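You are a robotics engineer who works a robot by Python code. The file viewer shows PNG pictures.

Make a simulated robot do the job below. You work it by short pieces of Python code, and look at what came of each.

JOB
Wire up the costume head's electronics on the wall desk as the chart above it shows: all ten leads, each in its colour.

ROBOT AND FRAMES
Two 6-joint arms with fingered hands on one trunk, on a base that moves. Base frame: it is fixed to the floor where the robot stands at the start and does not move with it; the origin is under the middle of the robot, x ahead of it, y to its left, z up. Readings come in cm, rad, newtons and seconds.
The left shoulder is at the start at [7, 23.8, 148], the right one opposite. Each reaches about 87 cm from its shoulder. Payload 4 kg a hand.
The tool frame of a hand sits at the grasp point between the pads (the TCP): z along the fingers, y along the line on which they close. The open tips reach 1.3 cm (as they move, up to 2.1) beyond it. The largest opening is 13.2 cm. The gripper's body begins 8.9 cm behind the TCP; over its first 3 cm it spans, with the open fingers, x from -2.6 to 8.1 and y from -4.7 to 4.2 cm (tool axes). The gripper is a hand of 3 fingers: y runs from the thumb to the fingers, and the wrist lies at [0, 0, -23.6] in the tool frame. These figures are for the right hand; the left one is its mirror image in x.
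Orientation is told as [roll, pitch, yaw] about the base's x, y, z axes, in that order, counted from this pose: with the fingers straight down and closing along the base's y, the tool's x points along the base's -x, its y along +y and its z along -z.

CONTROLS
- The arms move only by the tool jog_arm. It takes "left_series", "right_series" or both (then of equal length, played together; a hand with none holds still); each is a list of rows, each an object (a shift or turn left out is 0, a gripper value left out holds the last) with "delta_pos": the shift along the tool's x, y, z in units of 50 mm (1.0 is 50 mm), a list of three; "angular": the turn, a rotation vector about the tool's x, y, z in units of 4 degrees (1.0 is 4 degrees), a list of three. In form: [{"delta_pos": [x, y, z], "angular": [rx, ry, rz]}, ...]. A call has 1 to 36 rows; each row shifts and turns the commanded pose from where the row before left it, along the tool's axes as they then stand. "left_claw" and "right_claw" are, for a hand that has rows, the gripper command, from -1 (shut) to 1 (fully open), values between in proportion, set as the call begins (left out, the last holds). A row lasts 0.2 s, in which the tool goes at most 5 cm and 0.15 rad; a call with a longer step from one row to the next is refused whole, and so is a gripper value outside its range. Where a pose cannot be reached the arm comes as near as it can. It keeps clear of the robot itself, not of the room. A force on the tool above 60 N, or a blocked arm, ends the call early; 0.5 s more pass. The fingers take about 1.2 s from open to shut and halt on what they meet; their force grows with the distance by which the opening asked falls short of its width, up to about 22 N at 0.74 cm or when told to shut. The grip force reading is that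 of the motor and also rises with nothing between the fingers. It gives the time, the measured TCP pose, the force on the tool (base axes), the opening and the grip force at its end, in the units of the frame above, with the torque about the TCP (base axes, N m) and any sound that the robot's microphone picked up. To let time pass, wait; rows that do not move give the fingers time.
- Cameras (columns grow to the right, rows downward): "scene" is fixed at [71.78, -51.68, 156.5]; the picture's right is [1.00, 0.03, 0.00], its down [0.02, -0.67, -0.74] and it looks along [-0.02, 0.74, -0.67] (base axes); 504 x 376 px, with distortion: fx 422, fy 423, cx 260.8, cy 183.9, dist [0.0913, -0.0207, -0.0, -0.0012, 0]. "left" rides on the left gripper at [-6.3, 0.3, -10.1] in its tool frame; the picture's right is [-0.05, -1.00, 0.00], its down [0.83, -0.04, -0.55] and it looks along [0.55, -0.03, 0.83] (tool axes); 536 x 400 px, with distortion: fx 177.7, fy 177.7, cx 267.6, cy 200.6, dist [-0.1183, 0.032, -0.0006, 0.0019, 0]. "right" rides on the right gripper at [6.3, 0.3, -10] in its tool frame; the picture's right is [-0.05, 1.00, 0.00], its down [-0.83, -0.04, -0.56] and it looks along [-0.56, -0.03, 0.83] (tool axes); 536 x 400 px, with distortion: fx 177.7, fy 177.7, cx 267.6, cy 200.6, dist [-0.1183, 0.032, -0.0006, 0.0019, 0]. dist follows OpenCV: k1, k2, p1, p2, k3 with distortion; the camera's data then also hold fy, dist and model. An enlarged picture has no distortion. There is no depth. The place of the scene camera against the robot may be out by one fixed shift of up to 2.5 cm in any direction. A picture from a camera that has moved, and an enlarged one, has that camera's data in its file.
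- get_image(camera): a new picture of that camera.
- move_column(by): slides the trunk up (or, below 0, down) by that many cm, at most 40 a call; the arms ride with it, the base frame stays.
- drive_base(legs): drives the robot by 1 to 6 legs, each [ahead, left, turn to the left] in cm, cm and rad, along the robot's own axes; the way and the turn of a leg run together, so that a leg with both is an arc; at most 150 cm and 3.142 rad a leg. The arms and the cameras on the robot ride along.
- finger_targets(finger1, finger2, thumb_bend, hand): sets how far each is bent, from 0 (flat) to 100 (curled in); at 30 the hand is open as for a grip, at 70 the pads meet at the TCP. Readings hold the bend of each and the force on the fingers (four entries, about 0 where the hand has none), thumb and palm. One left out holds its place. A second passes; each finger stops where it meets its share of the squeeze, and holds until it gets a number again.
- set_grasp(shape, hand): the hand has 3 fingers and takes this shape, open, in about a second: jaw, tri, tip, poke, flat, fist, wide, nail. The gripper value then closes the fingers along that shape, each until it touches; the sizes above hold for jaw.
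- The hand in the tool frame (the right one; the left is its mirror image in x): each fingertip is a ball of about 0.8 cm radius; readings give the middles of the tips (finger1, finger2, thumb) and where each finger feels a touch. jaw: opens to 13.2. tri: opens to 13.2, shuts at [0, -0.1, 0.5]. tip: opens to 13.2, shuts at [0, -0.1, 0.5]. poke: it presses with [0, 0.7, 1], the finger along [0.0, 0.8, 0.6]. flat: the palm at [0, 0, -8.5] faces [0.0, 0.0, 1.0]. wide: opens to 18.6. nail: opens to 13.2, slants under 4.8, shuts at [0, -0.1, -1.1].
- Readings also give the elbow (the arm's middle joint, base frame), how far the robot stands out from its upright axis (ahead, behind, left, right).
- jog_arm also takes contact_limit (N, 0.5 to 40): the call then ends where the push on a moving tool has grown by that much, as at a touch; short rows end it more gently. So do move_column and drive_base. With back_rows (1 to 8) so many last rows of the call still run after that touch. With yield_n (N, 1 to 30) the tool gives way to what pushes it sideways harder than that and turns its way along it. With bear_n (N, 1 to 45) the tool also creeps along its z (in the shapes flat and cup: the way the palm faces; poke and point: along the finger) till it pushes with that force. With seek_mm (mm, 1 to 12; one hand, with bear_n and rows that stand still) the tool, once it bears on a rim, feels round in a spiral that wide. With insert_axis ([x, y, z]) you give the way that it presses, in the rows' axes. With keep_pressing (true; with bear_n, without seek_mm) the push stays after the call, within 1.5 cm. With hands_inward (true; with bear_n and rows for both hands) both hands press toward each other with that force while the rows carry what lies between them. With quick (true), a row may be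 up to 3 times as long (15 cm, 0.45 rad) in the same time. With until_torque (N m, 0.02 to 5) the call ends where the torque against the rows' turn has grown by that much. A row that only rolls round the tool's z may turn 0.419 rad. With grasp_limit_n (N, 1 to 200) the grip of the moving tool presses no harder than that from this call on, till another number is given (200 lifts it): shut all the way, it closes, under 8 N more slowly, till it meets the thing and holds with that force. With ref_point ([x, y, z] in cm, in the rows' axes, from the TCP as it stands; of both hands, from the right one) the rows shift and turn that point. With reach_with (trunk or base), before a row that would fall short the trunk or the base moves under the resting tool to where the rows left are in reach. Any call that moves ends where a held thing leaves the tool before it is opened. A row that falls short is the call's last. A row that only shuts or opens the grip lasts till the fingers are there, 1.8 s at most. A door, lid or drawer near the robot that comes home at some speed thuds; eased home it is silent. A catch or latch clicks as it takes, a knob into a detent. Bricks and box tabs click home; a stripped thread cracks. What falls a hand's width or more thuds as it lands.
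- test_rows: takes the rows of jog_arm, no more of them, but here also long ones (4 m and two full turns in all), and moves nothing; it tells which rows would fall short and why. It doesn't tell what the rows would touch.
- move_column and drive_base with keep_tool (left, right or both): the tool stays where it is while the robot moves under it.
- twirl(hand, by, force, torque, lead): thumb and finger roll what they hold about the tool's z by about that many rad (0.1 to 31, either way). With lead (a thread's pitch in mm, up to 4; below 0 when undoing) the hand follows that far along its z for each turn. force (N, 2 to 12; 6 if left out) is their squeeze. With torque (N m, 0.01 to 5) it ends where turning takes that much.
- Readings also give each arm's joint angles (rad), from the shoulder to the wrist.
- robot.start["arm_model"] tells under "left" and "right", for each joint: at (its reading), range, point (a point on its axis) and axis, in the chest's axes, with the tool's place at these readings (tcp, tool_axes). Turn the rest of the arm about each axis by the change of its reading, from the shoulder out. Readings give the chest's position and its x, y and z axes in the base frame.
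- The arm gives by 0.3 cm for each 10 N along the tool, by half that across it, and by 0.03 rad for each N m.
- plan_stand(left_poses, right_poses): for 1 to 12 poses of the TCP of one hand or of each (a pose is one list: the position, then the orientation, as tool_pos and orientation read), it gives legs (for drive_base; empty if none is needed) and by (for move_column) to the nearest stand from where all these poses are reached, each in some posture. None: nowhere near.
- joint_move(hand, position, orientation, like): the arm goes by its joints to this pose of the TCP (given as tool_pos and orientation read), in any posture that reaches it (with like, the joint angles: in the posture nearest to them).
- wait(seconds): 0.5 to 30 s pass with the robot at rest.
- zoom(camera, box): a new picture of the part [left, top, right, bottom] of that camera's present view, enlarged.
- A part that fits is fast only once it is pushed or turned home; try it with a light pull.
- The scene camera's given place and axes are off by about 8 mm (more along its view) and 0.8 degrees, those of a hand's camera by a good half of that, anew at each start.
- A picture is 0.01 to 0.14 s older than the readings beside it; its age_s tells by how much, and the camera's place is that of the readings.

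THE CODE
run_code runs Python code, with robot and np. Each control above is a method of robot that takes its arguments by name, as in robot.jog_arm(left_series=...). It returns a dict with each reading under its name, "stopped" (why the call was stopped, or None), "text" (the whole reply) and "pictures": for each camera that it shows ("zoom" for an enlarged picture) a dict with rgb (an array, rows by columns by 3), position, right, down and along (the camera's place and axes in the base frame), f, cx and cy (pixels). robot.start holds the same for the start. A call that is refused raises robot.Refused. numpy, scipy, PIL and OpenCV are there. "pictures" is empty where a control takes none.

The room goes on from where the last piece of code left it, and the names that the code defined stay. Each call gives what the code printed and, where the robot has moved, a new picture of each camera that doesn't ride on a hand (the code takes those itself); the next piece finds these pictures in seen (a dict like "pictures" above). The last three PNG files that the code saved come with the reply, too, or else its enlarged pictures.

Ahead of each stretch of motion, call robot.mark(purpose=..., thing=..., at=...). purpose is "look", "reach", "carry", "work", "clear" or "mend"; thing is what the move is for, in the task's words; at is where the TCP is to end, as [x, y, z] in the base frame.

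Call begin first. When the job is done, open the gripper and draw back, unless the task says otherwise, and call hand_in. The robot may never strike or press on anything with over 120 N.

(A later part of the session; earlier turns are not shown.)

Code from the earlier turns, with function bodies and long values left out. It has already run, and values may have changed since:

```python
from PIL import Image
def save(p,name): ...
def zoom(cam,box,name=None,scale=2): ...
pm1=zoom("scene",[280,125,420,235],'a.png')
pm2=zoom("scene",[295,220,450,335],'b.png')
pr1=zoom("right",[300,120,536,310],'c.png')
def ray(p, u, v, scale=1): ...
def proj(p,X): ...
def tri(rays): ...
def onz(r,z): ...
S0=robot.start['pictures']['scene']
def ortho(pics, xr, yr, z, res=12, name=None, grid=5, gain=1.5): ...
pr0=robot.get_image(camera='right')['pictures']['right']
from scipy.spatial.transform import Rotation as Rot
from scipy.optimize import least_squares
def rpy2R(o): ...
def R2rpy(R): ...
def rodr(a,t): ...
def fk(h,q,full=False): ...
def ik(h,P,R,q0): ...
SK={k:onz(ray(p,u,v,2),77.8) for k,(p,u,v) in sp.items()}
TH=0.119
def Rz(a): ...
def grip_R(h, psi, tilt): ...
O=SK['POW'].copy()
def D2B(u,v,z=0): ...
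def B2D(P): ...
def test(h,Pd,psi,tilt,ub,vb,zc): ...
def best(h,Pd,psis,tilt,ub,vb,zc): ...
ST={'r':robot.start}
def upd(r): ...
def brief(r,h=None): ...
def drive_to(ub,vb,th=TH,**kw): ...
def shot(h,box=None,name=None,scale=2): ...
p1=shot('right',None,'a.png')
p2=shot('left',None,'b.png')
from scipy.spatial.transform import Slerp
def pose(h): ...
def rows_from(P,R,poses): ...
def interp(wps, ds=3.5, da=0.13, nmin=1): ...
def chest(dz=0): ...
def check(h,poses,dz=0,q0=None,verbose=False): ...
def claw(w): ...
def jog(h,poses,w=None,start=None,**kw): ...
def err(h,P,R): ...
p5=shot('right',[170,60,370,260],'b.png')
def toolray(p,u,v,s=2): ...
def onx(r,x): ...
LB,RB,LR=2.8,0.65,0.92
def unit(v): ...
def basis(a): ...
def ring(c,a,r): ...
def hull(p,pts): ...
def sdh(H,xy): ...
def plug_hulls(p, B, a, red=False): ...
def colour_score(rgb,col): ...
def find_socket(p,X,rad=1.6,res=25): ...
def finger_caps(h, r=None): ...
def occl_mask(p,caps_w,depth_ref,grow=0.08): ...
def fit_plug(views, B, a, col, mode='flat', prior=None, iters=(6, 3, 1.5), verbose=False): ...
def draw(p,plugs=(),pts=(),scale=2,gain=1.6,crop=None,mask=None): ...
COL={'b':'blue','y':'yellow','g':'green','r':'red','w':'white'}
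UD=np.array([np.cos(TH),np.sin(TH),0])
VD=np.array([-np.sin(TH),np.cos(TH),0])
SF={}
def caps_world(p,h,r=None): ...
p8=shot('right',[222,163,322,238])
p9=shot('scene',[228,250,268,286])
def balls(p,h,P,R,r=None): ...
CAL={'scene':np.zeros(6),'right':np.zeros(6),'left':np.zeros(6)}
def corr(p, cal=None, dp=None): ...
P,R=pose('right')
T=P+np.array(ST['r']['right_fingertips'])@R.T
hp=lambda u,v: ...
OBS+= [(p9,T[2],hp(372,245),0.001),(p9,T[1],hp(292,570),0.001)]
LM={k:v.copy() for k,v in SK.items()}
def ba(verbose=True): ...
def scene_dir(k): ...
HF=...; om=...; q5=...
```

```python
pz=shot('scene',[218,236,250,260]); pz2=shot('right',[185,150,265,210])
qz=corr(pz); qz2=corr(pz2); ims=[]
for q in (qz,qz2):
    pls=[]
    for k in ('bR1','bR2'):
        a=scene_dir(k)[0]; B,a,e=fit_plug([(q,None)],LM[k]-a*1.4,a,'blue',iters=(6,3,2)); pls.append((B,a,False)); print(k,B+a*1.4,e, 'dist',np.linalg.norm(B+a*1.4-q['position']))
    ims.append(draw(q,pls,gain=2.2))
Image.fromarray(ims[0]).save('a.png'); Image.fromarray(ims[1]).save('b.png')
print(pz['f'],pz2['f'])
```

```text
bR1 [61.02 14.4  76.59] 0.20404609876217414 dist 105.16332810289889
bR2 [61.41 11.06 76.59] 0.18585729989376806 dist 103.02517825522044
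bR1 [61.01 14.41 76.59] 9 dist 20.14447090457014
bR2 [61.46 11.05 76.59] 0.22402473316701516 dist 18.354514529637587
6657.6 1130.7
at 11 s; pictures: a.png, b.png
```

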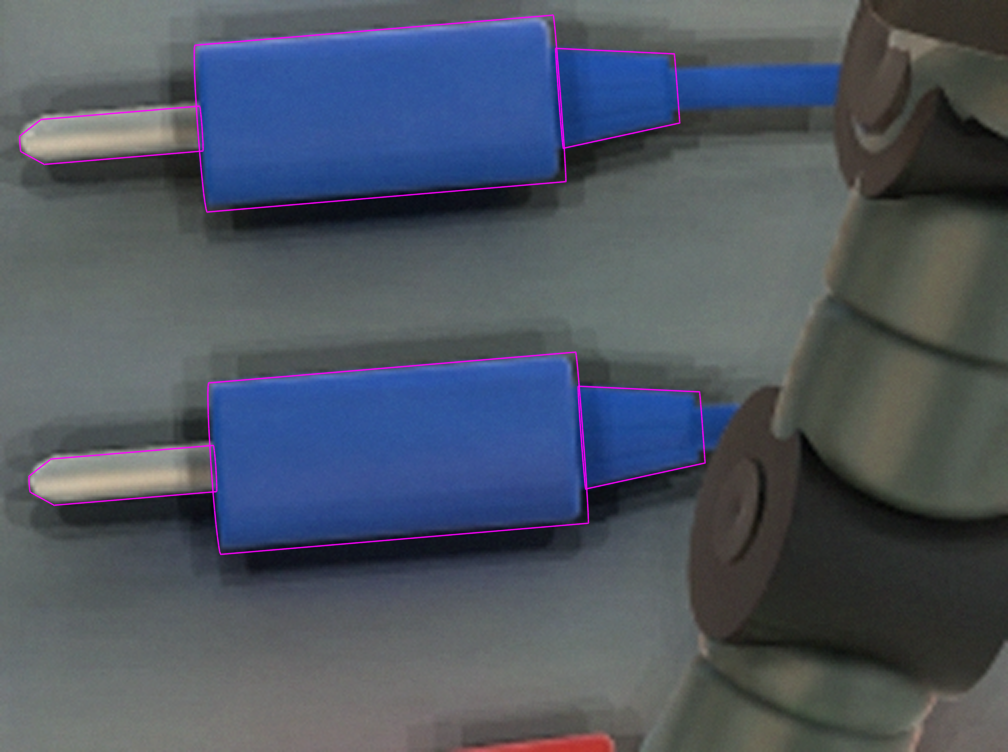

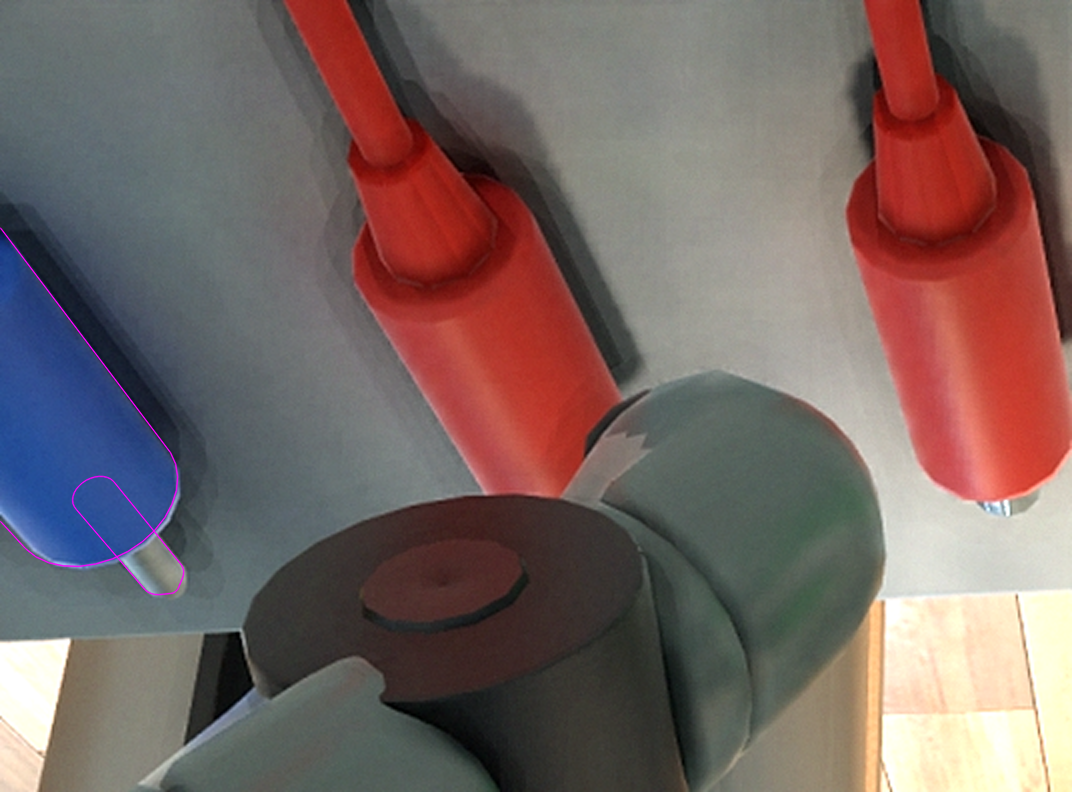

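```python
LB,RB,LR=2.72,0.625,0.9
def plug_hulls(p,B,a,red=False):
    body=hull(p,np.vstack([ring(B,a,RB),ring(B+a*(LB-0.1),a,RB),ring(B+a*LB,a,RB-0.08)]))
    rel=hull(p,np.vstack([ring(B+a*LB,a,0.385),ring(B+a*(LB+LR),a,0.26)]))
    lp,rp=(0.95,0.275) if red else (1.4,0.175)
    pin=hull(p,np.vstack([ring(B,a,rp),ring(B-a*(lp-rp),a,rp),ring(B-a*lp,a,rp*0.35)]))
    return body,rel,pin
def reframe():
    global TH,O,UD,VD
    d=LM['EARL']-LM['EARR']; TH=np.arctan2(-d[0],d[1]); O=LM['POW']*[1,1,0]; UD=np.array([np.cos(TH),np.sin(TH),0]); VD=np.array([-np.sin(TH),np.cos(TH),0])
reframe(); print(TH,O,'robot',B2D([*ST['r']['robot x, y, heading'][:2],0]))
ALPHA=np.radians(20); RHO=np.radians(7); S_F2=0.98
def grasp_pose(h,B,a,zdesk,alpha=None,rho=None,s2=None,clear=0.0):
    alpha=ALPHA if alpha is None else alpha; rho=RHO if rho is None else rho; s2=S_F2 if s2 is None else s2
    psi=np.arctan2(a[1],a[0]); sg=1 if h=='right' else -1
    R=Rz(psi)@rodr([1,0,0],-sg*rho)@grip_R(h,0,-alpha)
    F1=R@np.array([sg*1.2,1.4,0.5]); F2=R@np.array([-sg*1.15,1.25,0.52]); T=R@np.array([0,-1.42,0.42])
    ah=np.array([np.cos(psi),np.sin(psi),0]); lat=np.array([-ah[1],ah[0],0])
    P=B*[1,1,0]+ah*(s2-F2@ah)-lat*(0.5*(F1+T)@lat); P[2]=zdesk+0.8+clear-min(F1[2],T[2])
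    return P,R
def insert_pose(h,Bt,at,S,psi,lift=0):
    # Bt, at: plug in the tool frame; body front face on S+lift, axis vertical, hand heading psi
    z=np.array([0,0,1.]); f=unit(z-at*(z@at)); M=np.stack([f,np.cross(at,f),at],1)
    R=Rz(psi)@M.T; return S+[0,0,lift]-R@Bt,R
def hand_spheres(h,w=1.3):
    sg=1 if h=='right' else -1; y=w/2+0.8; S=[]
    fake={h+'_fingertips':[[1.2,y,0.5],[-1.2,y,0.5],[0,-y,0.4]]}
    for a,b,rad in finger_caps(h,fake):
        rad={0.85:0.8,1.2:1.05,1.0:0.95,1.45:1.25}[rad]
        for t in np.linspace(0,1,5): S.append([*(a+(b-a)*t),rad])
    for z in (-10.5,-12.5):
        for y in (-2,0,2): S.append([0,y,z,2.8])
    for z in (-15,-17,-19): S.append([0,0,z,3.9])
    S+= [[0,0,-23.6,5.8],[sg*6.6,0,-10.5,2.0],[-sg*3.2,0,-15,2.0]]
    return np.array(S)
def clearance(h,P,R,plugged,w=1.3):
    S=hand_spheres(h,w); C=P+S[:,:3]@R.T; out={}
    for k in plugged:
        d=C-LM[k]; zc=np.clip(d[:,2],0,4.0); out[k]=(np.sqrt(d[:,0]**2+d[:,1]**2+(d[:,2]-zc)**2)-S[:,3]-np.where(zc<3,0.63,0.4)).min()
    out['wall']=(14.0-((C-O)@UD)-S[:,3]).min(); out['top']=(C[:,2]-S[:,3]-LM['POW'][2]).min()
    return out
ZD=76.0
a=scene_dir('bR1')[0]; B=LM['bR1']-a*LB/2; B[2]=ZD+RB
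Pg,Rg=grasp_pose('right',B,a,ZD); Bt,at=Rg.T@(B-Pg),Rg.T@a; print('plug in tool',Bt,at)
def feas(h,P,R,zc,base=None,q0=None):
    c,C=chest(); c=c.copy(); c[2]=zc
    if base is not None: c[:2]+=base[:2]
    best=None
    for q in ([q0] if q0 is not None else [[0.5,0,0,1.3,0,-1.0,1.57],[0.5,0,0,1.3,1.0,-0.5,0.57],[0.5,0,0,1.3,-1.0,-0.5,2.57]]):
        s=ik(h,C.T@(P-c),C.T@R,q)
        if best is None or s[1]<best[1]-0.01: best=s
    return best
for zc in (138,134,131,128,125,122):
    print('zc',zc)
    for nm,(P,R) in [('pick',(Pg,Rg)),('hover',(Pg+[0,0,3.5],Rg))]+[('EYER%d'%d,insert_pose('right',Bt,at,LM['EYER'],TH+np.radians(d))) for d in (10,30)]+[('REYE%d'%d,insert_pose('right',Bt,at,LM['REYE'],TH+np.radians(d))) for d in (10,50)]:
        q,e,m=feas('right',P,R,zc); print('  ',nm,q,round(e,2),round(m,2))
for d in (35,40,45,50,55,60): print(d,{k:round(v,2) for k,v in clearance('right',*insert_pose('right',Bt,at,LM['REYE'],TH+np.radians(d)),['EYER'],2.0).items()})
for d in (-10,-5,0,5,10,20,30): print(d,{k:round(v,2) for k,v in clearance('right',*insert_pose('right',Bt,at,LM['FANR'],TH+np.radians(d)),['EYER','POW','AMPS'],1.3).items()})
```

```text
0.11522016714579378 [91.23 26.82  0.  ] robot [-61.02  -2.28   0.  ]
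plug in tool [-1.8  -0.04  1.59] [ 0.94 -0.   -0.34]
zc 138
   pick [ 0.02 -0.4   0.    1.29 -0.41 -1.74  1.74] 2.1 0.0
   hover [ 0.01 -0.4   0.    1.41 -0.39 -1.86  1.7 ] 3.19 0.0
   EYER10 [ 0.1  -0.28  0.    0.91 -0.2   0.18  1.46] 0.0 0.12
   EYER30 [ 0.16 -0.13  0.    0.9   1.7  -0.42 -0.46] 0.0 0.27
   REYE10 [ 0.6  -0.24  0.    0.19  0.08  0.4   1.3 ] 0.81 0.15
   REYE50 [ 0.69 -0.05  0.    0.19  1.72 -0.67 -0.63] 3.45 0.15
zc 134
   pick [ 0.01 -0.4   0.    1.42 -0.38 -1.88  1.7 ] 3.33 0.0
   hover [ 0.02 -0.4   0.    1.53 -0.36 -2.    1.67] 4.29 0.0
   EYER10 [ 0.02 -0.31  0.    1.16  1.88 -0.05 -0.66] 0.0 0.09
   EYER30 [ 0.08 -0.15  0.    1.15  1.31 -0.43 -0.06] 0.0 0.25
   REYE10 [ 0.38 -0.26  0.    0.69  0.12  0.14  1.19] 0.0 0.14
   REYE50 [ 0.73 -0.03  0.    0.19  1.69 -0.74 -0.58] 1.26 0.15
zc 131
   pick [ 0.02 -0.4   0.    1.52 -0.37 -1.98  1.67] 4.16 0.0
   hover [-0.02 -0.4   0.    1.64 -0.34 -2.01  1.64] 5.41 0.0
   EYER10 [-0.03 -0.35  0.    1.3   0.46 -0.1   0.72] 0.0 0.06
   EYER30 [ 0.04 -0.16  0.    1.3   1.09 -0.47  0.17] 0.0 0.24
   REYE10 [ 0.3  -0.29  0.    0.91  2.04  0.02 -0.75] 0.0 0.11
   REYE50 [ 0.66 -0.03  0.    0.4   1.56 -0.78 -0.38] 0.0 0.37
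zc 128
   pick [-0.01 -0.4   0.    1.62 -0.35 -2.01  1.64] 5.18 0.0
   hover [-0.07 -0.4   0.    1.77 -0.31 -2.01  1.6 ] 7.04 0.0
   EYER10 [-0.06 -0.38  0.    1.43  0.23 -0.19  0.92] 0.0 0.02
   EYER30 [ 0.01 -0.18  0.    1.42  0.92 -0.52  0.35] 0.0 0.22
   REYE10 [ 0.25 -0.31  0.    1.07 -0.14 -0.13  1.4 ] 0.0 0.09
   REYE50 [ 0.53 -0.03  0.    0.72  1.36 -0.8  -0.1 ] 0.0 0.37
zc 125
   pick [-0.06 -0.4   0.    1.75 -0.32 -2.01  1.61] 6.75 0.0
   hover [-0.12 -0.4   0.    1.9  -0.28 -2.01  1.57] 8.82 0.0
   EYER10 [-0.08 -0.4   0.    1.54  0.22 -0.29  0.91] 0.44 0.0
   EYER30 [-0.01 -0.2   0.    1.54  0.78 -0.59  0.48] 0.0 0.2
   REYE10 [ 0.22 -0.34  0.    1.21 -0.11 -0.23  1.33] 0.0 0.06
   REYE50 [ 0.48 -0.03  0.    0.91  1.24 -0.84  0.07] 0.0 0.37
zc 122
   pick [-0.11 -0.4   0.    1.88 -0.28 -2.01  1.57] 8.52 0.0
   hover [-0.17 -0.4   0.    2.03 -0.24 -2.01  1.54] 10.61 0.0
   EYER10 [-0.09 -0.4   0.    1.64  0.25 -0.39  0.89] 1.28 0.0
   EYER30 [-0.02 -0.22  0.    1.64  0.68 -0.66  0.59] 0.0 0.18
   REYE10 [ 0.2  -0.37  0.    1.32 -0.11 -0.33  1.3 ] 0.0 0.04
   REYE50 [ 0.45 -0.03  0.    1.05  1.14 -0.88  0.21] 0.0 0.37
35 {'EYER': np.float64(-0.44), 'wall': np.float64(3.49), 'top': np.float64(0.14)}
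40 {'EYER': np.float64(0.0), 'wall': np.float64(3.37), 'top': np.float64(0.14)}
45 {'EYER': np.float64(0.21), 'wall': np.float64(3.1), 'top': np.float64(0.14)}
50 {'EYER': np.float64(0.36), 'wall': np.float64(2.79), 'top': np.float64(0.14)}
55 {'EYER': np.float64(0.56), 'wall': np.float64(2.49), 'top': np.float64(0.14)}
60 {'EYER': np.float64(0.92), 'wall': np.float64(2.21), 'top': np.float64(0.14)}
-10 {'EYER': np.float64(0.74), 'POW': np.float64(0.15), 'AMPS': np.float64(-0.17), 'wall': np.float64(13.45), 'top': np.float64(0.14)}
-5 {'EYER': np.float64(0.55), 'POW': np.float64(0.43), 'AMPS': np.float64(-0.83), 'wall': np.float64(13.33), 'top': np.float64(0.14)}
0 {'EYER': np.float64(0.33), 'POW': np.float64(0.68), 'AMPS': np.float64(-1.26), 'wall': np.float64(13.2), 'top': np.float64(0.14)}
5 {'EYER': np.float64(0.03), 'POW': np.float64(0.83), 'AMPS': np.float64(-1.28), 'wall': np.float64(13.07), 'top': np.float64(0.14)}
10 {'EYER': np.float64(-0.27), 'POW': np.float64(0.98), 'AMPS': np.float64(-1.26), 'wall': np.float64(12.94), 'top': np.float64(0.14)}
20 {'EYER': np.float64(-0.88), 'POW': np.float64(1.19), 'AMPS': np.float64(-1.2), 'wall': np.float64(12.69), 'top': np.float64(0.14)}
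30 {'EYER': np.float64(-1.32), 'POW': np.float64(1.43), 'AMPS': np.float64(-1.0), 'wall': np.float64(12.45), 'top': np.float64(0.14)}
at 11 s; pictures: none, as the robot has not moved
```

```python
pr0['cam']='right'; pr0['P']=np.array(robot.start['right_tool_pos']); pr0['R']=rpy2R(robot.start['right_orientation'])
q=corr(pr0)
for uv in [(190,208),(168,160),(130,95),(95,15),(310,192)]: print(uv,onz(ray(q,*uv),0))
q=corr(p1)
for uv in [(262,328),(205,195),(150,90),(105,10)]: print(uv,onz(ray(q,*uv,2),0))
q=corr(pr1)
for k in ('OUTA','AMPP','EARL','SPK'):
    f=find_socket(q,LM[k],rad=1.7); print(k,f[0]-LM[k],f[2])
h='left'
def feasD(h,P,R,ub,vb,zc):
    c=D2B(ub,vb,zc); C=Rz(TH); best=None
    for q in [[0.5,0,0,1.3,0,-1.0,1.57],[0.5,0,0,1.3,1.0,-0.5,0.57],[0.5,0,0,1.3,-1.0,-0.5,2.57]]:
        s=ik(h,C.T@(P-c),C.T@R,q)
        if best is None or s[1]<best[1]-0.01: best=s
    return best
def plugD(k):
    a=scene_dir(k)[0]; B=LM[k]-a*LB/2; B[2]=ZD+RB; return B,a
B,a=plugD('bR1'); Pg,Rg=grasp_pose(h,B,a,ZD); Bt,at=Rg.T@(B-Pg),Rg.T@a; print(Bt,at)
for ub,vb,zc in [(-60,-34,134),(-60,-34,131),(-60,-34,124)]:
    print(ub,vb,zc)
    L=[]
    for k in ('bR1','yC1','gR1','gR2'):
        P,R=grasp_pose(h,*plugD(k),ZD); L+=[(k,(P,R)),(k+'+',(P+[0,0,3],R))]
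    for k,d in [('EYER',-20),('REYE',-45),('EARR',3),('REAR',-10),('FANR',-20),('RFAN',-10)]: L.append((k,insert_pose(h,Bt,at,LM[k],TH+np.radians(d))))
    for nm,(P,R) in L:
        q,e,m=feasD(h,P,R,ub,vb,zc); print('  ',nm,q,round(e,2),round(m,2))
```

```text
(190, 208) [115.58 -90.99   0.  ]
(168, 160) [ 74.44 -94.96   0.  ]
(130, 95) [  32.59 -105.21    0.  ]
(95, 15) [   0.28 -105.26    0.  ]
(310, 192) [106.14   4.15   0.  ]
(262, 328) [115.36 -89.52   0.  ]
(205, 195) [ 76.51 -92.84   0.  ]
(150, 90) [ 56.05 -94.87   0.  ]
(105, 10) [ 45.73 -94.81   0.  ]
OUTA [ 0.39 -0.57  0.  ] 0.9307647943496704
AMPP [ 0.31 -0.39  0.  ] 0.940500795841217
EARL [ 0.38 -0.42  0.  ] 0.9295341372489929
SPK [ 0.2  -0.06  0.  ] 0.9461639523506165
[ 1.8  -0.04  1.59] [-0.94 -0.   -0.34]
-60 -34 134
   bR1 [-0.12 -0.05  0.    1.71 -0.18 -1.94  1.54] 0.0 0.07
   bR1+ [-0.14 -0.06  0.    1.81 -0.2  -2.01  1.51] 0.41 0.0
   yC1 [-0.11  0.4   0.    1.62  0.31 -1.86  1.67] 0.0 0.14
   yC1+ [-0.12  0.44  0.    1.72  0.37 -1.94  1.71] 0.0 0.07
   gR1 [-0.07 -0.4   0.    1.56 -0.48 -1.86  1.63] 0.65 0.0
   gR1+ [-0.06 -0.4   0.    1.64 -0.47 -1.96  1.6 ] 1.45 0.0
   gR2 [-0.01 -0.4   0.    1.46 -0.41 -1.87  1.68] 2.45 0.0
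   gR2+ [-0.   -0.4   0.    1.55 -0.4  -1.98  1.65] 3.27 0.0
   EYER [ 0.    0.24  0.    1.2   1.76 -0.41 -0.08] 0.0 0.64
   REYE [ 0.7   0.29  0.    0.19  1.79 -0.96 -0.55] 2.17 0.15
   EARR [-0.06 -0.04  0.    1.32 -1.04 -0.07  2.59] 0.0 0.36
   REAR [ 0.28 -0.11  0.    0.89  1.92 -0.1  -0.5 ] 0.0 0.29
   FANR [ 0.02  0.31  0.    1.15  1.88 -0.45 -0.15] 0.0 0.71
   RFAN [-0.07 -0.15  0.    1.31  1.2  -0.13  0.16] 0.0 0.25
-60 -34 131
   bR1 [-0.14 -0.06  0.    1.81 -0.2  -2.01  1.51] 0.41 0.0
   bR1+ [-0.18 -0.11  0.    1.94 -0.3  -2.01  1.46] 2.07 0.0
   yC1 [-0.12  0.44  0.    1.72  0.37 -1.94  1.71] 0.0 0.07
   yC1+ [-0.13  0.5   0.    1.81  0.44 -2.01  1.76] 0.14 0.0
   gR1 [-0.06 -0.4   0.    1.64 -0.47 -1.96  1.6 ] 1.45 0.0
   gR1+ [-0.07 -0.4   0.    1.74 -0.46 -2.01  1.57] 2.48 0.0
   gR2 [-0.   -0.4   0.    1.55 -0.4  -1.98  1.65] 3.27 0.0
   gR2+ [-0.03 -0.4   0.    1.66 -0.38 -2.01  1.62] 4.29 0.0
   EYER [-0.04  0.27  0.    1.35  1.55 -0.4   0.18] 0.0 0.67
   REYE [ 0.73  0.31  0.    0.19  1.77 -1.02 -0.51] 0.78 0.15
   EARR [-0.1  -0.04  0.    1.45 -0.41 -0.15  1.96] 0.0 0.36
   REAR [ 0.23 -0.12  0.    1.07  0.82 -0.13  0.6 ] 0.0 0.28
   FANR [-0.02  0.34  0.    1.3   1.7  -0.43  0.09] 0.0 0.74
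   RFAN [-0.11 -0.17  0.    1.45  0.68 -0.19  0.67] 0.0 0.23
-60 -34 124
   bR1 [-0.22 -0.26  0.    2.08 -0.55 -2.01  1.31] 3.78 0.0
   bR1+ [-0.23 -0.39  0.    2.16 -0.75 -2.01  1.18] 4.54 0.0
   yC1 [-0.18  0.64  0.    1.94  0.65 -2.01  1.89] 1.23 0.0
   yC1+ [-0.19  0.76  0.    2.02  0.8  -2.01  1.99] 1.62 0.0
   gR1 [-0.13 -0.4   0.    1.89 -0.43 -2.01  1.52] 4.97 0.0
   gR1+ [-0.17 -0.4   0.    2.01 -0.4  -2.01  1.48] 6.91 0.0
   gR2 [-0.09 -0.4   0.    1.82 -0.35 -2.01  1.57] 6.54 0.0
   gR2+ [-0.13 -0.4   0.    1.94 -0.31 -2.01  1.54] 8.38 0.0
   EYER [-0.09  0.34  0.    1.62  1.13 -0.44  0.71] 0.0 0.74
   REYE [ 0.49  0.37  0.    0.82  1.63 -1.   -0.05] 0.0 0.77
   EARR [-0.14 -0.05  0.    1.72 -0.17 -0.37  1.69] 0.0 0.35
   REAR [ 0.16 -0.15  0.    1.37  0.26 -0.35  1.13] 0.0 0.25
   FANR [-0.09  0.43  0.    1.57  1.32 -0.43  0.61] 0.0 0.83
   RFAN [-0.16 -0.22  0.    1.72  0.31 -0.39  1.01] 0.0 0.18
at 11 s; pictures: none, as the robot has not moved
```

```python
def bez(pts,n=30):
    pts=np.array(pts,float); out=[]
    for t in np.linspace(0,1,n):
        q=pts.copy()
        while len(q)>1: q=q[:-1]*(1-t)+q[1:]*t
        out.append(q[0])
    return np.array(out)
def path(P0,R0_,ctrl,P1,R1,ds=3.5,da=0.13,rot=None,n=40):
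    # bezier through control points; rot: optional list of (t,R)
    pts=bez([P0,*ctrl,P1],n); ks=[(0,R0_)]+(rot or [])+[(1,R1)]
    sl=Slerp([k[0] for k in ks],Rot.from_matrix([k[1] for k in ks])); Rs=sl(np.linspace(0,1,n)).as_matrix()
    return interp(list(zip(pts,Rs)),ds,da)
x,y,hd=ST['r']['robot x, y, heading']; BP=lambda v:np.array([x,y,0])+Rz(hd)@np.array(v,float)
P,R=pose('right'); Pp=BP([10,-33,74]); Rp=grip_R('right',hd,0.15)
ps=path(P,R,[P+[0,0,11],BP([12,-27,92])],Pp,Rp,ds=4,rot=[(0.35,grip_R('right',hd,0.05))]); print(len(ps),check('right',ps)); print(np.array([B2D(p) for p,_ in ps]))
t=robot.test_rows(right_series=rows_from(P,R,ps)); print(t['text'])
```

```text
11 (np.float64(0.0), np.float64(0.036), np.float64(0.23), array([-0.99,  0.39,  0.  ,  1.91,  0.24, -0.76,  1.75]))
[[-29.09 -20.48  82.61]
 [-30.2  -20.99  84.7 ]
 [-31.89 -21.8   86.31]
 [-34.05 -22.86  87.41]
 [-37.5  -24.67  87.99]
 [-40.91 -26.61  87.51]
 [-44.04 -28.57  86.11]
 [-46.69 -30.49  83.89]
 [-48.73 -32.27  81.01]
 [-50.08 -33.85  77.65]
 [-50.79 -35.21  74.  ]]
right hand would fall short: row 2, 3, 4 (row 2: the arm would meet the robot's body; short by 1.7 cm and 0.087 rad; another posture of the arm reaches the last pose; with reach_with the robot looks for a place from which the rows are in reach)
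right fingertips at the last pose, as now bent (base frame): [[46.4, -15.9, 73.5], [44.1, -16.2, 73.1], [44.7, -11.8, 73.4]]
at 11 s; pictures: scene
```

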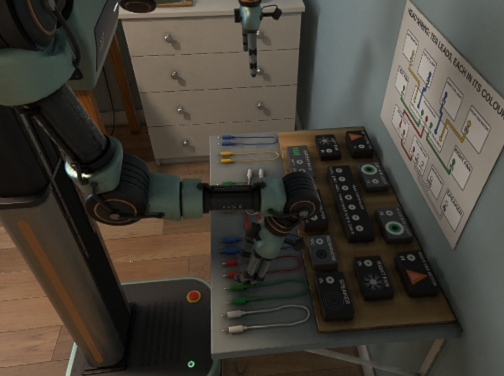

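```python
def tr(h,ps,start=None):
    P,R=pose(h) if start is None else start
    rows=rows_from(P,R,ps); t=robot.test_rows(**{h+'_series':rows[:36]})['text']; return t.split('\n')[0]
P,R=pose('right'); Pp=BP([10,-37,74])
ps=path(P,R,[P+[0,0,11]-VD*8,BP([12,-37,92])],Pp,Rp,ds=4,rot=[(0.35,grip_R('right',hd,0.05))]); print(len(ps),check('right',ps)); t=tr('right',ps); print(t)
if 'short' not in t:
    robot.mark(purpose='clear',thing='right hand, out of the way',at=Pp.tolist())
    r=jog('right',ps); brief(r,'right')
    robot.mark(purpose='reach',thing='blue lead, first plug',at=Pg.tolist())
    r=drive_to(-60.5,-39); r=upd(robot.move_column(by=-2.5)); brief(r); print(B2D([*r['robot x, y, heading'][:2],0]))
    pA=shot('left',None,'a.png')
```

```text
11 (np.float64(0.0), np.float64(0.027), np.float64(0.25), array([-1.  ,  0.54,  0.  ,  1.86,  0.34, -0.69,  1.8 ]))
every row is in reach
t 13.9 stopped None base [30.88, 17.54, 0.122] chest [30.86, 17.73, 137.93]
  right [45.22, -17.98, 73.64] [-0.004, 0.149, -3.017] F [-0.2, 0.4, 0.4] w 2.55 gf 0.0 q [-1.002, 0.534, 0.0, 1.854, 0.344, -0.675, 1.787]
t 17.7 stopped None base [35.39, -18.81, 0.11] chest [35.47, -18.51, 135.44]
  left [69.67, 23.08, 98.04] [-0.001, 0.0, 0.111] F [-0.6, 0.7, 0.2] w 13.18 gf 0.1 q [-0.024, 0.827, 0.0, 2.086, 0.887, -1.888, 1.962]
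  right [49.36, -54.23, 71.29] [-0.003, 0.149, -3.026] F [0.9, -0.6, 0.1] w 2.55 gf 0.0 q [-1.004, 0.539, 0.0, 1.857, 0.344, -0.677, 1.794]
[-60.71 -38.91   0.  ]
at 18 s; pictures: scene, a.png
```

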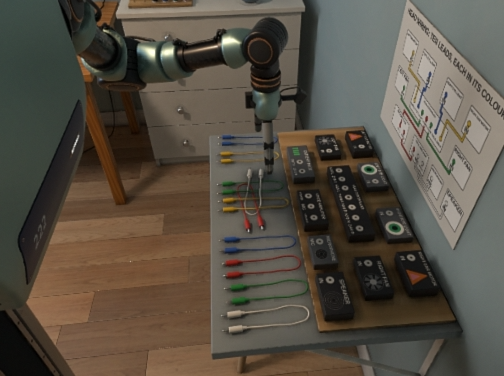

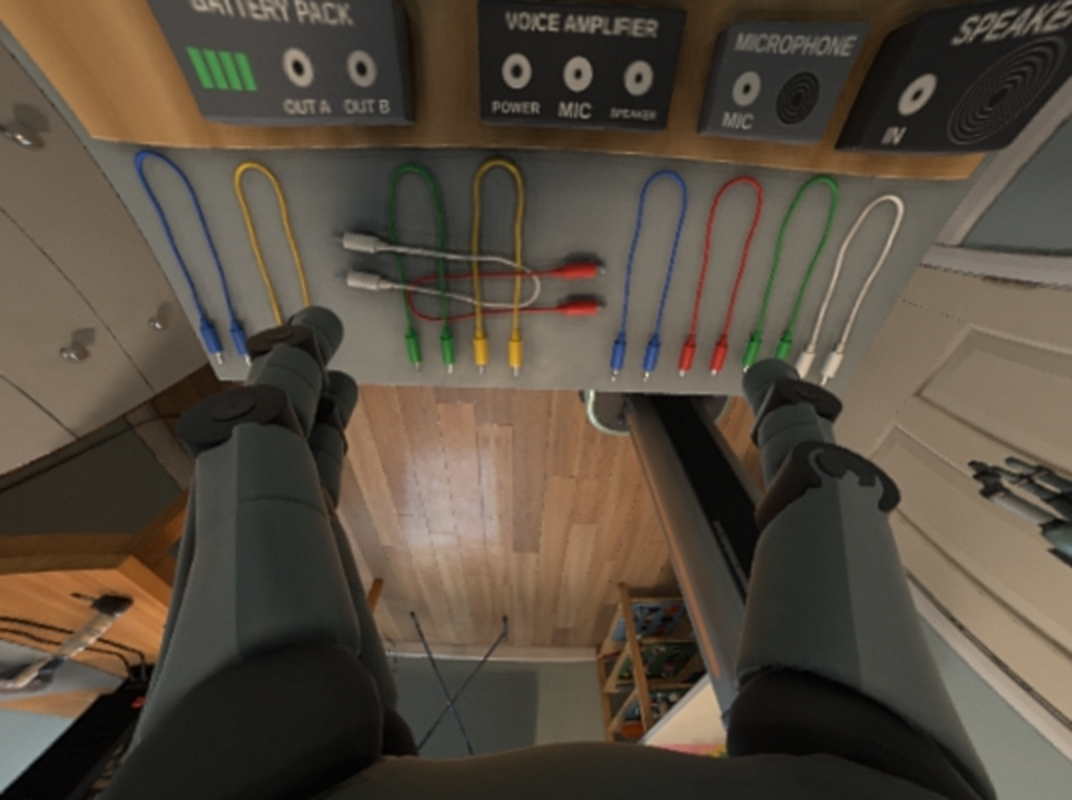

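```python
EP={'cur':1}; EPT={0:np.zeros(3)}
_shot0=shot
def shot(h,box=None,name=None,scale=2):
    p=_shot0(h,box,name,scale); p['ep']=EP['cur']; return p
def box_for(h,X,half_px):
    p=corr(NOW[h]) if h in NOW else None
    uv=proj(p,X); c=(uv.min(0)+uv.max(0))/2; hw=np.maximum((uv.max(0)-uv.min(0))/2,0)+half_px
    W,H=(504,376) if h=='scene' else (536,400); hw=np.array([max(hw[0],hw[1]*W/H),max(hw[1],hw[0]*H/W)])
    c=np.clip(c,np.minimum(hw,[W/2,H/2]),np.maximum([W-hw[0],H-hw[1]],[W/2,H/2]))
    return [int(max(0,c[0]-hw[0])),int(max(0,c[1]-hw[1])),int(min(W,c[0]+hw[0])),int(min(H,c[1]+hw[1]))]
NOW={'scene':dict(S0,cam='scene')}
def look(h,X,half_px=30):
    if h!='scene' and (h not in NOW or np.abs(NOW[h]['P']-pose(h)[0]).max()>1e-6): NOW[h]=shot(h)
    return shot(h,box_for(h,np.atleast_2d(X),half_px))
CAL['left'][:]=0
newobs=[]
for grp in (['OUTA','OUTB'],['AMPP','AMPM','AMPS'],['MIC']):
    p=look('left',[LM[k] for k in grp],22); q=corr(p)
    for k in grp:
        f=find_socket(q,LM[k],rad=1.5); print(k,f[0]-LM[k],round(f[2],2))
        if f[2]>0.85: newobs.append((p,k,f[1],0.001)); off=f[0]-LM[k]
for grp in (['gC1','gC2','yC1','yC2'],['bR1','bR2','rR1','rR2'],['bL1']):
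    p=look('left',[LM[k] for k in grp],22); q=corr(p); pls=[]
    for k in grp:
        a=scene_dir(k)[0]; B,a,e=fit_plug([(q,None)],LM[k]-a*LB/2+off,a,COL[k[0]],iters=(25,12,5,2)); B3,a3,e3=fit_plug([(q,None)],B,a,COL[k[0]],mode='free',iters=(3,2))
        print(k,B+a*LB/2-LM[k],round(e,2),'free',B3+a3*LB/2-LM[k],round(e3,2)); pls.append((B,a,k[0]=='r'))
        if e<0.3: newobs.append((p,k,proj(q,B+a*LB/2)[0],0.001))
    if grp[0]=='bR1': Image.fromarray(draw(q,pls,gain=1.3)).save('a.png')
P,R=pose('left'); TL=P+np.array(ST['r']['left_fingertips'])@R.T
ps1=look('scene',TL,12); q=corr(ps1); Image.fromarray(draw(q,pts=balls(q,'left',P,R),gain=2.2)).save('b.png')
```

```text
OUTA [ 0.43 -0.93  0.  ] 0.87
OUTB [ 0.46 -0.95  0.  ] 0.88
AMPP [ 0.56 -1.02  0.  ] 0.94
AMPM [ 0.6  -1.05  0.  ] 0.95
AMPS [ 0.64 -1.11  0.  ] 0.95
MIC [ 0.7  -0.68  0.  ] 0.91
gC1 [ 0.48 -1.01  0.  ] 0.15 free [ 0.4  -0.97 -0.15] 0.15
gC2 [ 0.52 -1.02  0.  ] 0.15 free [ 0.45 -0.99 -0.14] 0.15
yC1 [ 0.53 -1.04  0.  ] 0.16 free [ 0.71 -1.07  0.35] 0.15
yC2 [ 0.57 -0.97  0.  ] 0.16 free [ 0.55 -0.97 -0.06] 0.15
bR1 [ 0.62 -0.86  0.  ] 0.14 free [ 0.63 -0.85  0.01] 0.13
bR2 [ 0.65 -0.86  0.  ] 0.14 free [ 0.69 -0.82  0.09] 0.13
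rR1 [ 0.68 -0.85  0.  ] 0.14 free [ 0.55 -1.03 -0.31] 0.13
rR2 [ 0.69 -0.85  0.  ] 0.14 free [ 0.58 -1.02 -0.26] 0.13
bL1 [ 0.36 -1.24  0.  ] 0.17 free [ 0.58 -1.59  0.36] 0.16
at 18 s; pictures: a.png, b.png
```

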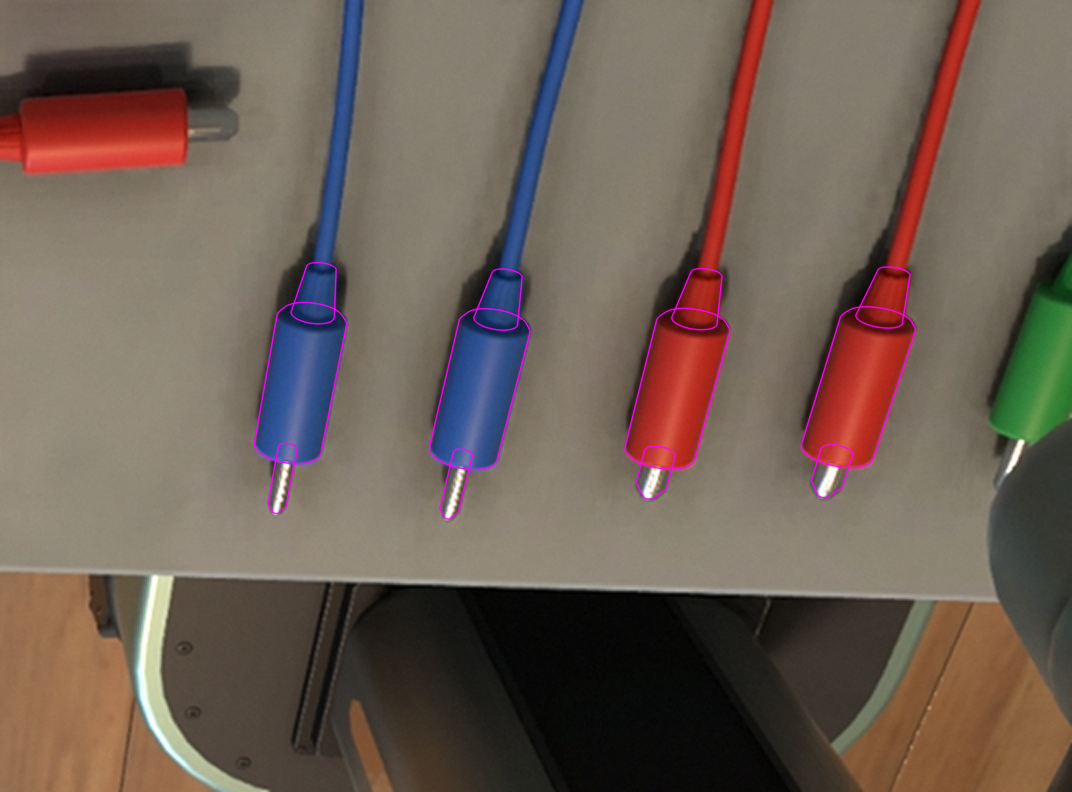

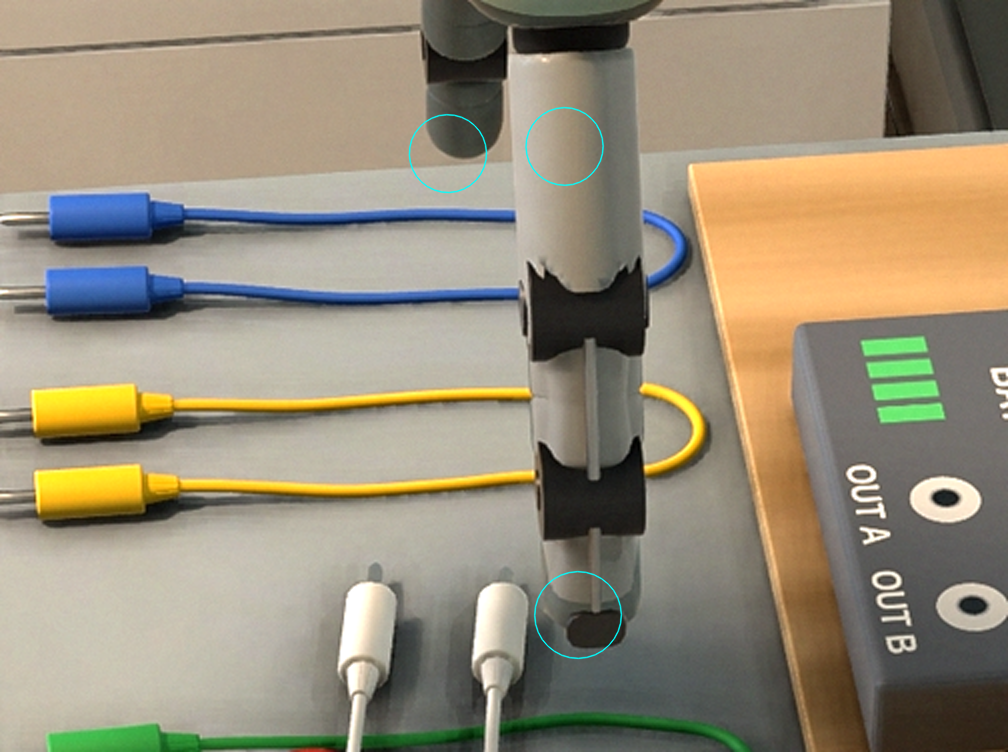

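```python
for o in OBS:
    o[0].setdefault('ep',0)
OBS[:]=[o for o in OBS if o[0] is not p2]+newobs
OBS+=[(ps1,TL[1],hp(466,121),0.001),(ps1,TL[2],hp(592,592),0.002)]
CEN=np.array([80,25,0.])
def ep_apply(t,X): return (np.atleast_2d(X)-CEN)@Rz(t[2]).T+CEN+[t[0],t[1],0]
def ep_inv(t,X): return (np.atleast_2d(X)-CEN-[t[0],t[1],0])@Rz(t[2])+CEN
FIXZ={}
def ba(verbose=True):
    # world = frame of the present stand; EPT[e] maps the robot's readings at an earlier stand into it
    names=list(LM); cams=['scene','right','left']; eps=sorted(EPT)
    keyf=lambda p:(p['cam'],)+tuple(p['P'].round(2))
    keys=sorted({keyf(o[0]) for o in OBS if o[0]['cam']!='scene'})
    x0=np.r_[np.concatenate([CAL[c] for c in cams]),LM['POW'][2],LM['bR1'][2],np.concatenate([LM[k][:2] for k in names]),np.concatenate([EPT[e] for e in eps]),np.zeros(3*len(keys))]
    n1=20+2*len(names); n2=n1+3*len(eps); groups={}
    for o in OBS: groups.setdefault(id(o[0]),[]).append(o)
    def un(x):
        cal={c:x[6*i:6*i+6] for i,c in enumerate(cams)}; lm={k:np.array([x[20+2*i],x[21+2*i],x[18] if k in SK else x[19]]) for i,k in enumerate(names)}
        et={e:x[n1+3*i:][:3] for i,e in enumerate(eps)}; et[EP['cur']]=np.zeros(3)
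        return cal,lm,et,{k:x[n2+3*i:][:3] for i,k in enumerate(keys)}
    def res(x):
        cal,lm,et,dps=un(x); o=[]
        for g in groups.values():
            p=g[0][0]; t=et[p['ep']]
            if p['cam']=='scene':
                q=corr(p,cal['scene']); X=np.array([lm[e[1]] if isinstance(e[1],str) else ep_apply(t,e[1])[0] for e in g])
            else:
                dp=dps[keyf(p)]; q=corr(p,cal[p['cam']],dp); X=np.array([ep_inv(t,lm[e[1]])[0] if isinstance(e[1],str) else e[1]+dp for e in g])
            o.append(((proj(q,X)-np.array([e[2] for e in g]))/p['f']/np.array([e[3] for e in g])[:,None]).ravel())
        o.append(cal['scene']/np.array([1.7,1.7,1.7,.012,.012,.012]))
        for c in cams[1:]: o.append(cal[c]/np.array([.35,.35,.35,.007,.007,.007]))
        o+= [d/0.08 for d in dps.values()]+[et[e]/np.array([1.5,1.5,0.02]) for e in eps]
        for k,(z,sg) in FIXZ.items(): o.append([(x[18 if k=='zs' else 19]-z)/sg])
        return np.concatenate(o)
    s=least_squares(res,x0,loss='soft_l1',f_scale=2,x_scale='jac',max_nfev=15); cal,lm,et,dps=un(s.x); CAL.update({k:v.copy() for k,v in cal.items()}); LM.update(lm)
    for e in eps: EPT[e]=et[e].copy()
    reframe()
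    if verbose:
        sd=np.sqrt(np.diag(np.linalg.inv(s.jac.T@s.jac)))
        for i,c in enumerate(cams): print(c,cal[c][:3],(cal[c][3:]*1000).round(1),'sd',sd[6*i:6*i+3],(sd[6*i+3:6*i+6]*1000).round(1))
        print('zs,zp',s.x[18:20],sd[18:20],'rms %.2f max %.1f'%(np.sqrt(np.mean(s.fun**2)),np.abs(s.fun).max()),'dp max',np.abs(np.array(list(dps.values()))).max(0),'EPT',{e:(v*[1,1,1000]).round(2) for e,v in EPT.items()})
    return s
s=ba(); print(LM['bR1'],LM['EYER'])
h='left'; ZD=LM['bR1'][2]-RB
B,a=plugD('bR1'); Pg,Rg=grasp_pose(h,B,a,ZD); Ph=Pg+[0,0,3.0]
P,R=pose(h); ps=path(P,R,[Ph+[1,1,7]],Ph,Rg,ds=3); print(len(ps),check(h,ps)); t=tr(h,ps); print(t)
if 'short' not in t:
    robot.mark(purpose='reach',thing='blue lead, first plug',at=Pg.tolist())
    r=jog(h,ps,w=2.1); brief(r,h); print(err(h,Ph,Rg),r['left_fingertips'])
    P,R=pose(h); TL=P+np.array(r['left_fingertips'])@R.T
    pa1=look('left',[*TL,LM['bR1'],LM['bR2']],22); q=corr(pa1); Image.fromarray(draw(q,[(*plugD(k),False) for k in ('bR1','bR2')],pts=balls(q,h,P,R),gain=1.5)).save('a.png')
    ps2=look('scene',[*TL,LM['bR1']],10); q=corr(ps2); Image.fromarray(draw(q,pts=balls(q,h,P,R),gain=2.2)).save('b.png')
```

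```text
scene [-0.2  -0.97  0.41] [-5.7 19.4 -4.5] sd [0.56 0.65 0.51] [1.8 5.3 5.9]
right [-0.16 -0.15 -0.57] [0.  5.1 6. ] sd [0.09 0.06 0.11] [2.2 4.3 5.6]
left [ 0.19  0.83 -0.04] [-3.1  4.4  5. ] sd [0.22 0.38 0.18] [2.2 5.4 5.9]
zs,zp [79.08 76.56] [0.18 0.12] rms 1.27 max 6.5 dp max [0.11 0.05 0.01] EPT {0: array([0.04, 0.03, 0.36])}
[61.01 14.45 76.56] [92.06 19.65 79.08]
8 (np.float64(0.55), np.float64(0.0), np.float64(0.13), array([-0.11,  0.11,  0.  ,  1.74, -0.01, -1.98,  1.56]))
left hand would fall short: row 4 (row 4: joint 5 at its end (1 is at the shoulder); short by 0.8 cm and 0.017 rad; another posture of the arm reaches the last pose; with reach_with the robot looks for a place from which the rows are in reach)
at 18 s; pictures: scene
```

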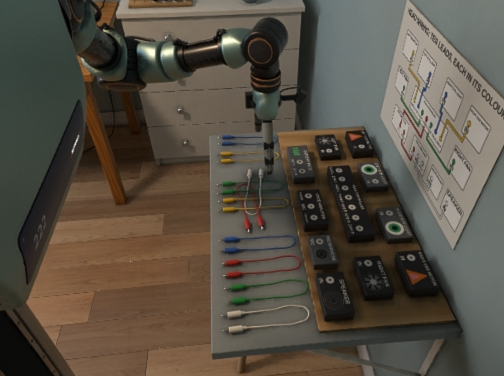

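```python
class _S: pass
def gn(res,x0,it=8):
    x=x0.copy()
    for i in range(it):
        r=res(x); w=1/np.sqrt(np.sqrt(1+(r/2)**2)) if i>1 else np.ones(len(r))
        J=np.stack([(res(x+np.eye(len(x))[j]*1e-5)-r)/1e-5 for j in range(len(x))],1)*w[:,None]
        dx=np.linalg.lstsq(J,-r*w,rcond=None)[0]; x+=dx
        if np.abs(dx).max()<2e-3 and i>2: break
    s=_S(); s.x=x; s.fun=res(x); s.jac=J; return s
import inspect
_ls=least_squares
def ba2(verbose=True):
    global least_squares
    least_squares=lambda f,x0,**k: gn(f,x0)
    try: return ba(verbose)
    finally: least_squares=_ls
s=ba2(); print(LM['bR1'],LM['EYER'])
ZD=LM['bR1'][2]-RB
B,a=plugD('bR1'); Pg,Rg=grasp_pose(h,B,a,ZD); Ph=Pg+[0,0,3.0]
def mixR(R1,R2,t): return Slerp([0,1],Rot.from_matrix([R1,R2]))(t).as_matrix()
P,R=pose(h); ps=path(P,R,[Ph+[1,1,7]],Ph,Rg,ds=3,rot=[(0.5,mixR(R,Rg,0.35))]); print(len(ps),check(h,ps)); t=tr(h,ps); print(t)
if 'short' not in t:
    robot.mark(purpose='reach',thing='blue lead, first plug',at=Pg.tolist())
    r=jog(h,ps,w=2.1); brief(r,h); print(err(h,Ph,Rg),r['left_fingertips'])
    P,R=pose(h); TL=P+np.array(r['left_fingertips'])@R.T
    pa1=look('left',[*TL,LM['bR1'],LM['bR2']],22); q=corr(pa1); Image.fromarray(draw(q,[(*plugD(k),False) for k in ('bR1','bR2')],pts=balls(q,h,P,R),gain=1.5)).save('a.png')
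    ps2=look('scene',[*TL,LM['bR1']],10); q=corr(ps2); Image.fromarray(draw(q,pts=balls(q,h,P,R),gain=2.2)).save('b.png')
```

```text
scene [-0.52 -0.16 -0.22] [-11.3  10.5   2.5] sd [0.5  0.53 0.42] [1.5 4.7 5.2]
right [-0.17 -0.1  -0.45] [1.8 2.4 5.8] sd [0.08 0.06 0.1 ] [1.9 3.8 5.2]
left [0.8  0.14 0.29] [ 2.4 -2.4 -0.1] sd [0.16 0.19 0.16] [1.9 4.9 5.2]
zs,zp [79.53 76.75] [0.15 0.11] rms 0.87 max 6.6 dp max [0.07 0.08 0.05] EPT {0: array([-0.14, -0.31,  8.06])}
[61.1  13.68 76.75] [91.58 18.99 79.53]
8 (np.float64(0.04), np.float64(0.0), np.float64(0.13), array([-0.11,  0.09,  0.  ,  1.75, -0.03, -1.99,  1.58]))
every row is in reach
t 19.9 stopped None base [35.39, -18.81, 0.11] chest [35.4, -18.6, 135.43]
  left [61.77, 13.82, 80.7] [0.132, 0.348, 0.151] F [0.4, -0.3, 0.1] w 2.61 gf 7.3 q [-0.115, 0.094, 0.0, 1.759, -0.026, -1.993, 1.578]
(array([-0.21,  0.12,  0.07]), array([ 0.,  0., -0.])) [[-1.21, 1.73, 0.44], [1.17, 1.73, 0.48], [0.01, -2.4, 0.36]]
at 20 s; pictures: scene, a.png, b.png
```

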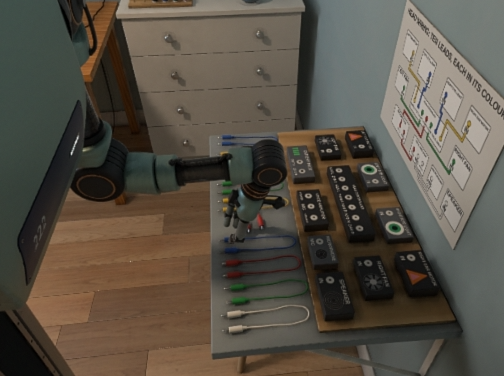

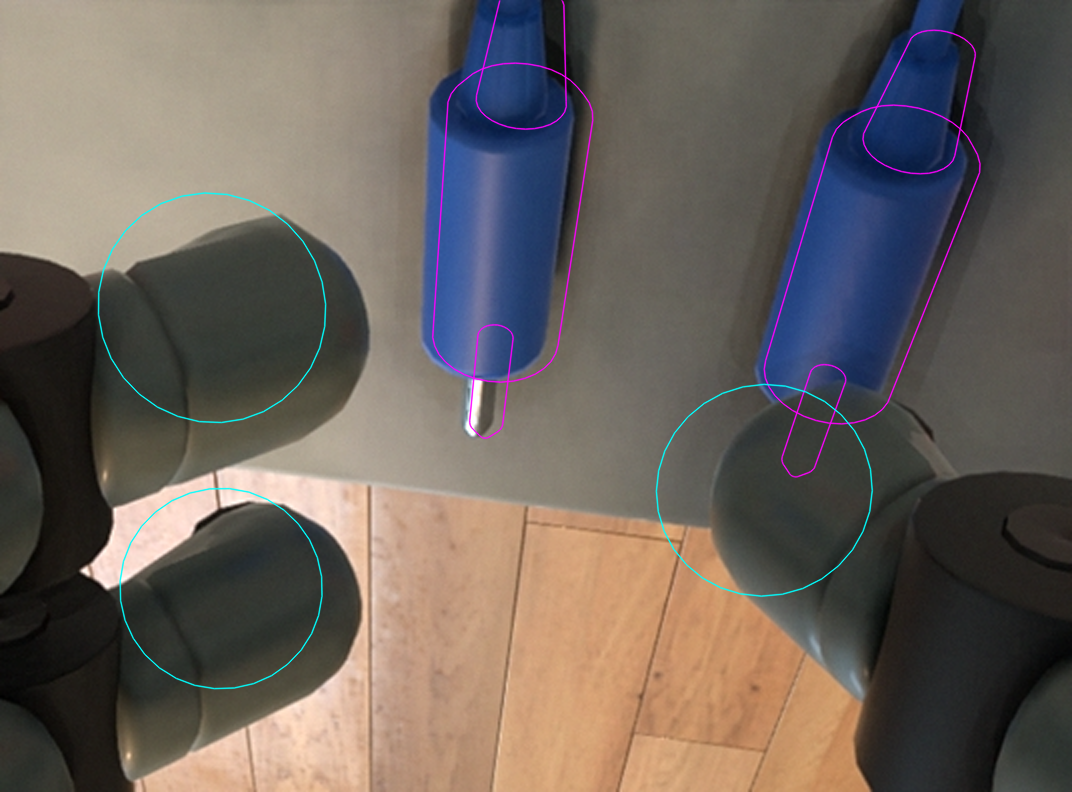

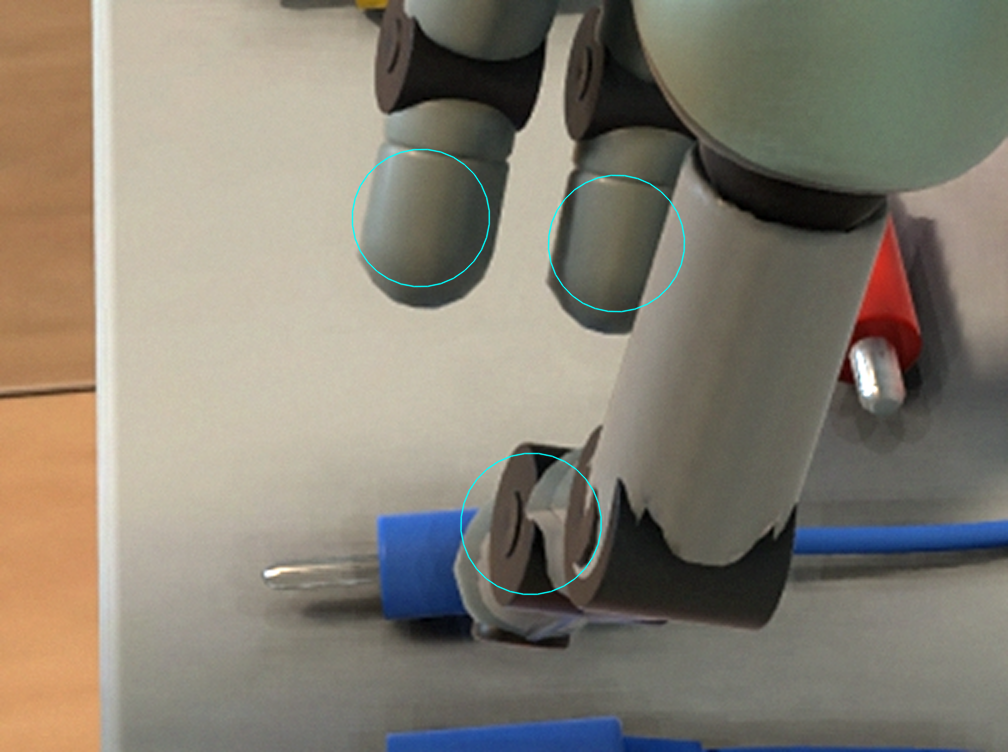

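```python
r=upd(robot.wait(seconds=0.5)); print(r['text'])
P,R=pose(h); TL=P+np.array(r['left_fingertips'])@R.T
pa1=look('left',[*TL,LM['bR1'],LM['bR2']],22); q=corr(pa1); Image.fromarray(draw(q,[(*plugD(k),False) for k in ('bR1','bR2')],pts=balls(q,h,P,R),gain=1.5)).save('a.png')
ps2=look('scene',[*TL,LM['bR1']],10); q=corr(ps2); Image.fromarray(draw(q,pts=balls(q,h,P,R),gain=2.2)).save('b.png')
```

```text
time: 20.4
left_tool_pos: [61.75, 13.78, 80.65]
left_orientation: [0.132, 0.347, 0.151]
left_force: [-0.4, -0.8, -0.2]
left_mean force: [-0.3, 0.19, -0.17]
left_torque: [0.01, 0.03, 0.01]
left_grip_width: 2.08
left_gripper_force: 0.1
left_shape: jaw
left_bend: [66.0, 66.0, 63.0]
left_finger forces: [0.0, 0.1, 0.0, 0.0, 0.0, 0.0]
left_fingertips: [[-1.19, 1.53, 0.37], [1.21, 1.49, 0.35], [-0.03, -1.82, 0.36]]
left_joint angles: [-0.117, 0.094, 0.0, 1.759, -0.026, -1.991, 1.578]
left_elbow: [38.68, 8.77, 103.6]
right_tool_pos: [49.54, -54.42, 71.27]
right_orientation: [-0.005, 0.149, -3.026]
right_force: [0.4, -0.3, 0.2]
right_mean force: [0.27, 0.14, 0.08]
right_torque: [0.01, 0.01, 0.0]
right_grip_width: 2.55
right_gripper_force: 0.1
right_shape: tip
right_bend: [62.0, 62.0, 62.0]
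right_finger forces: [0.0, 0.0, 0.1, 0.0, 0.0, 0.0]
right_fingertips: [[1.21, 2.09, 0.47], [-1.14, 2.08, 0.54], [0.03, -2.15, 0.4]]
right_joint angles: [-1.002, 0.539, 0.0, 1.855, 0.346, -0.677, 1.792]
right_elbow: [25.0, -60.3, 117.87]
trunk travel left (down, up): [-80.0, 14.0]
robot x, y, heading: [35.38, -18.81, 0.11]
stands out: [42.7, 26.2, 34.5, 47.2]
chest position: [35.42, -18.62, 135.43]
chest axes: [[0.9939, 0.1103, -0.0004], [-0.1103, 0.9939, 0.0004], [0.0004, -0.0004, 1.0]]
at 20 s; pictures: scene, a.png, b.png
```

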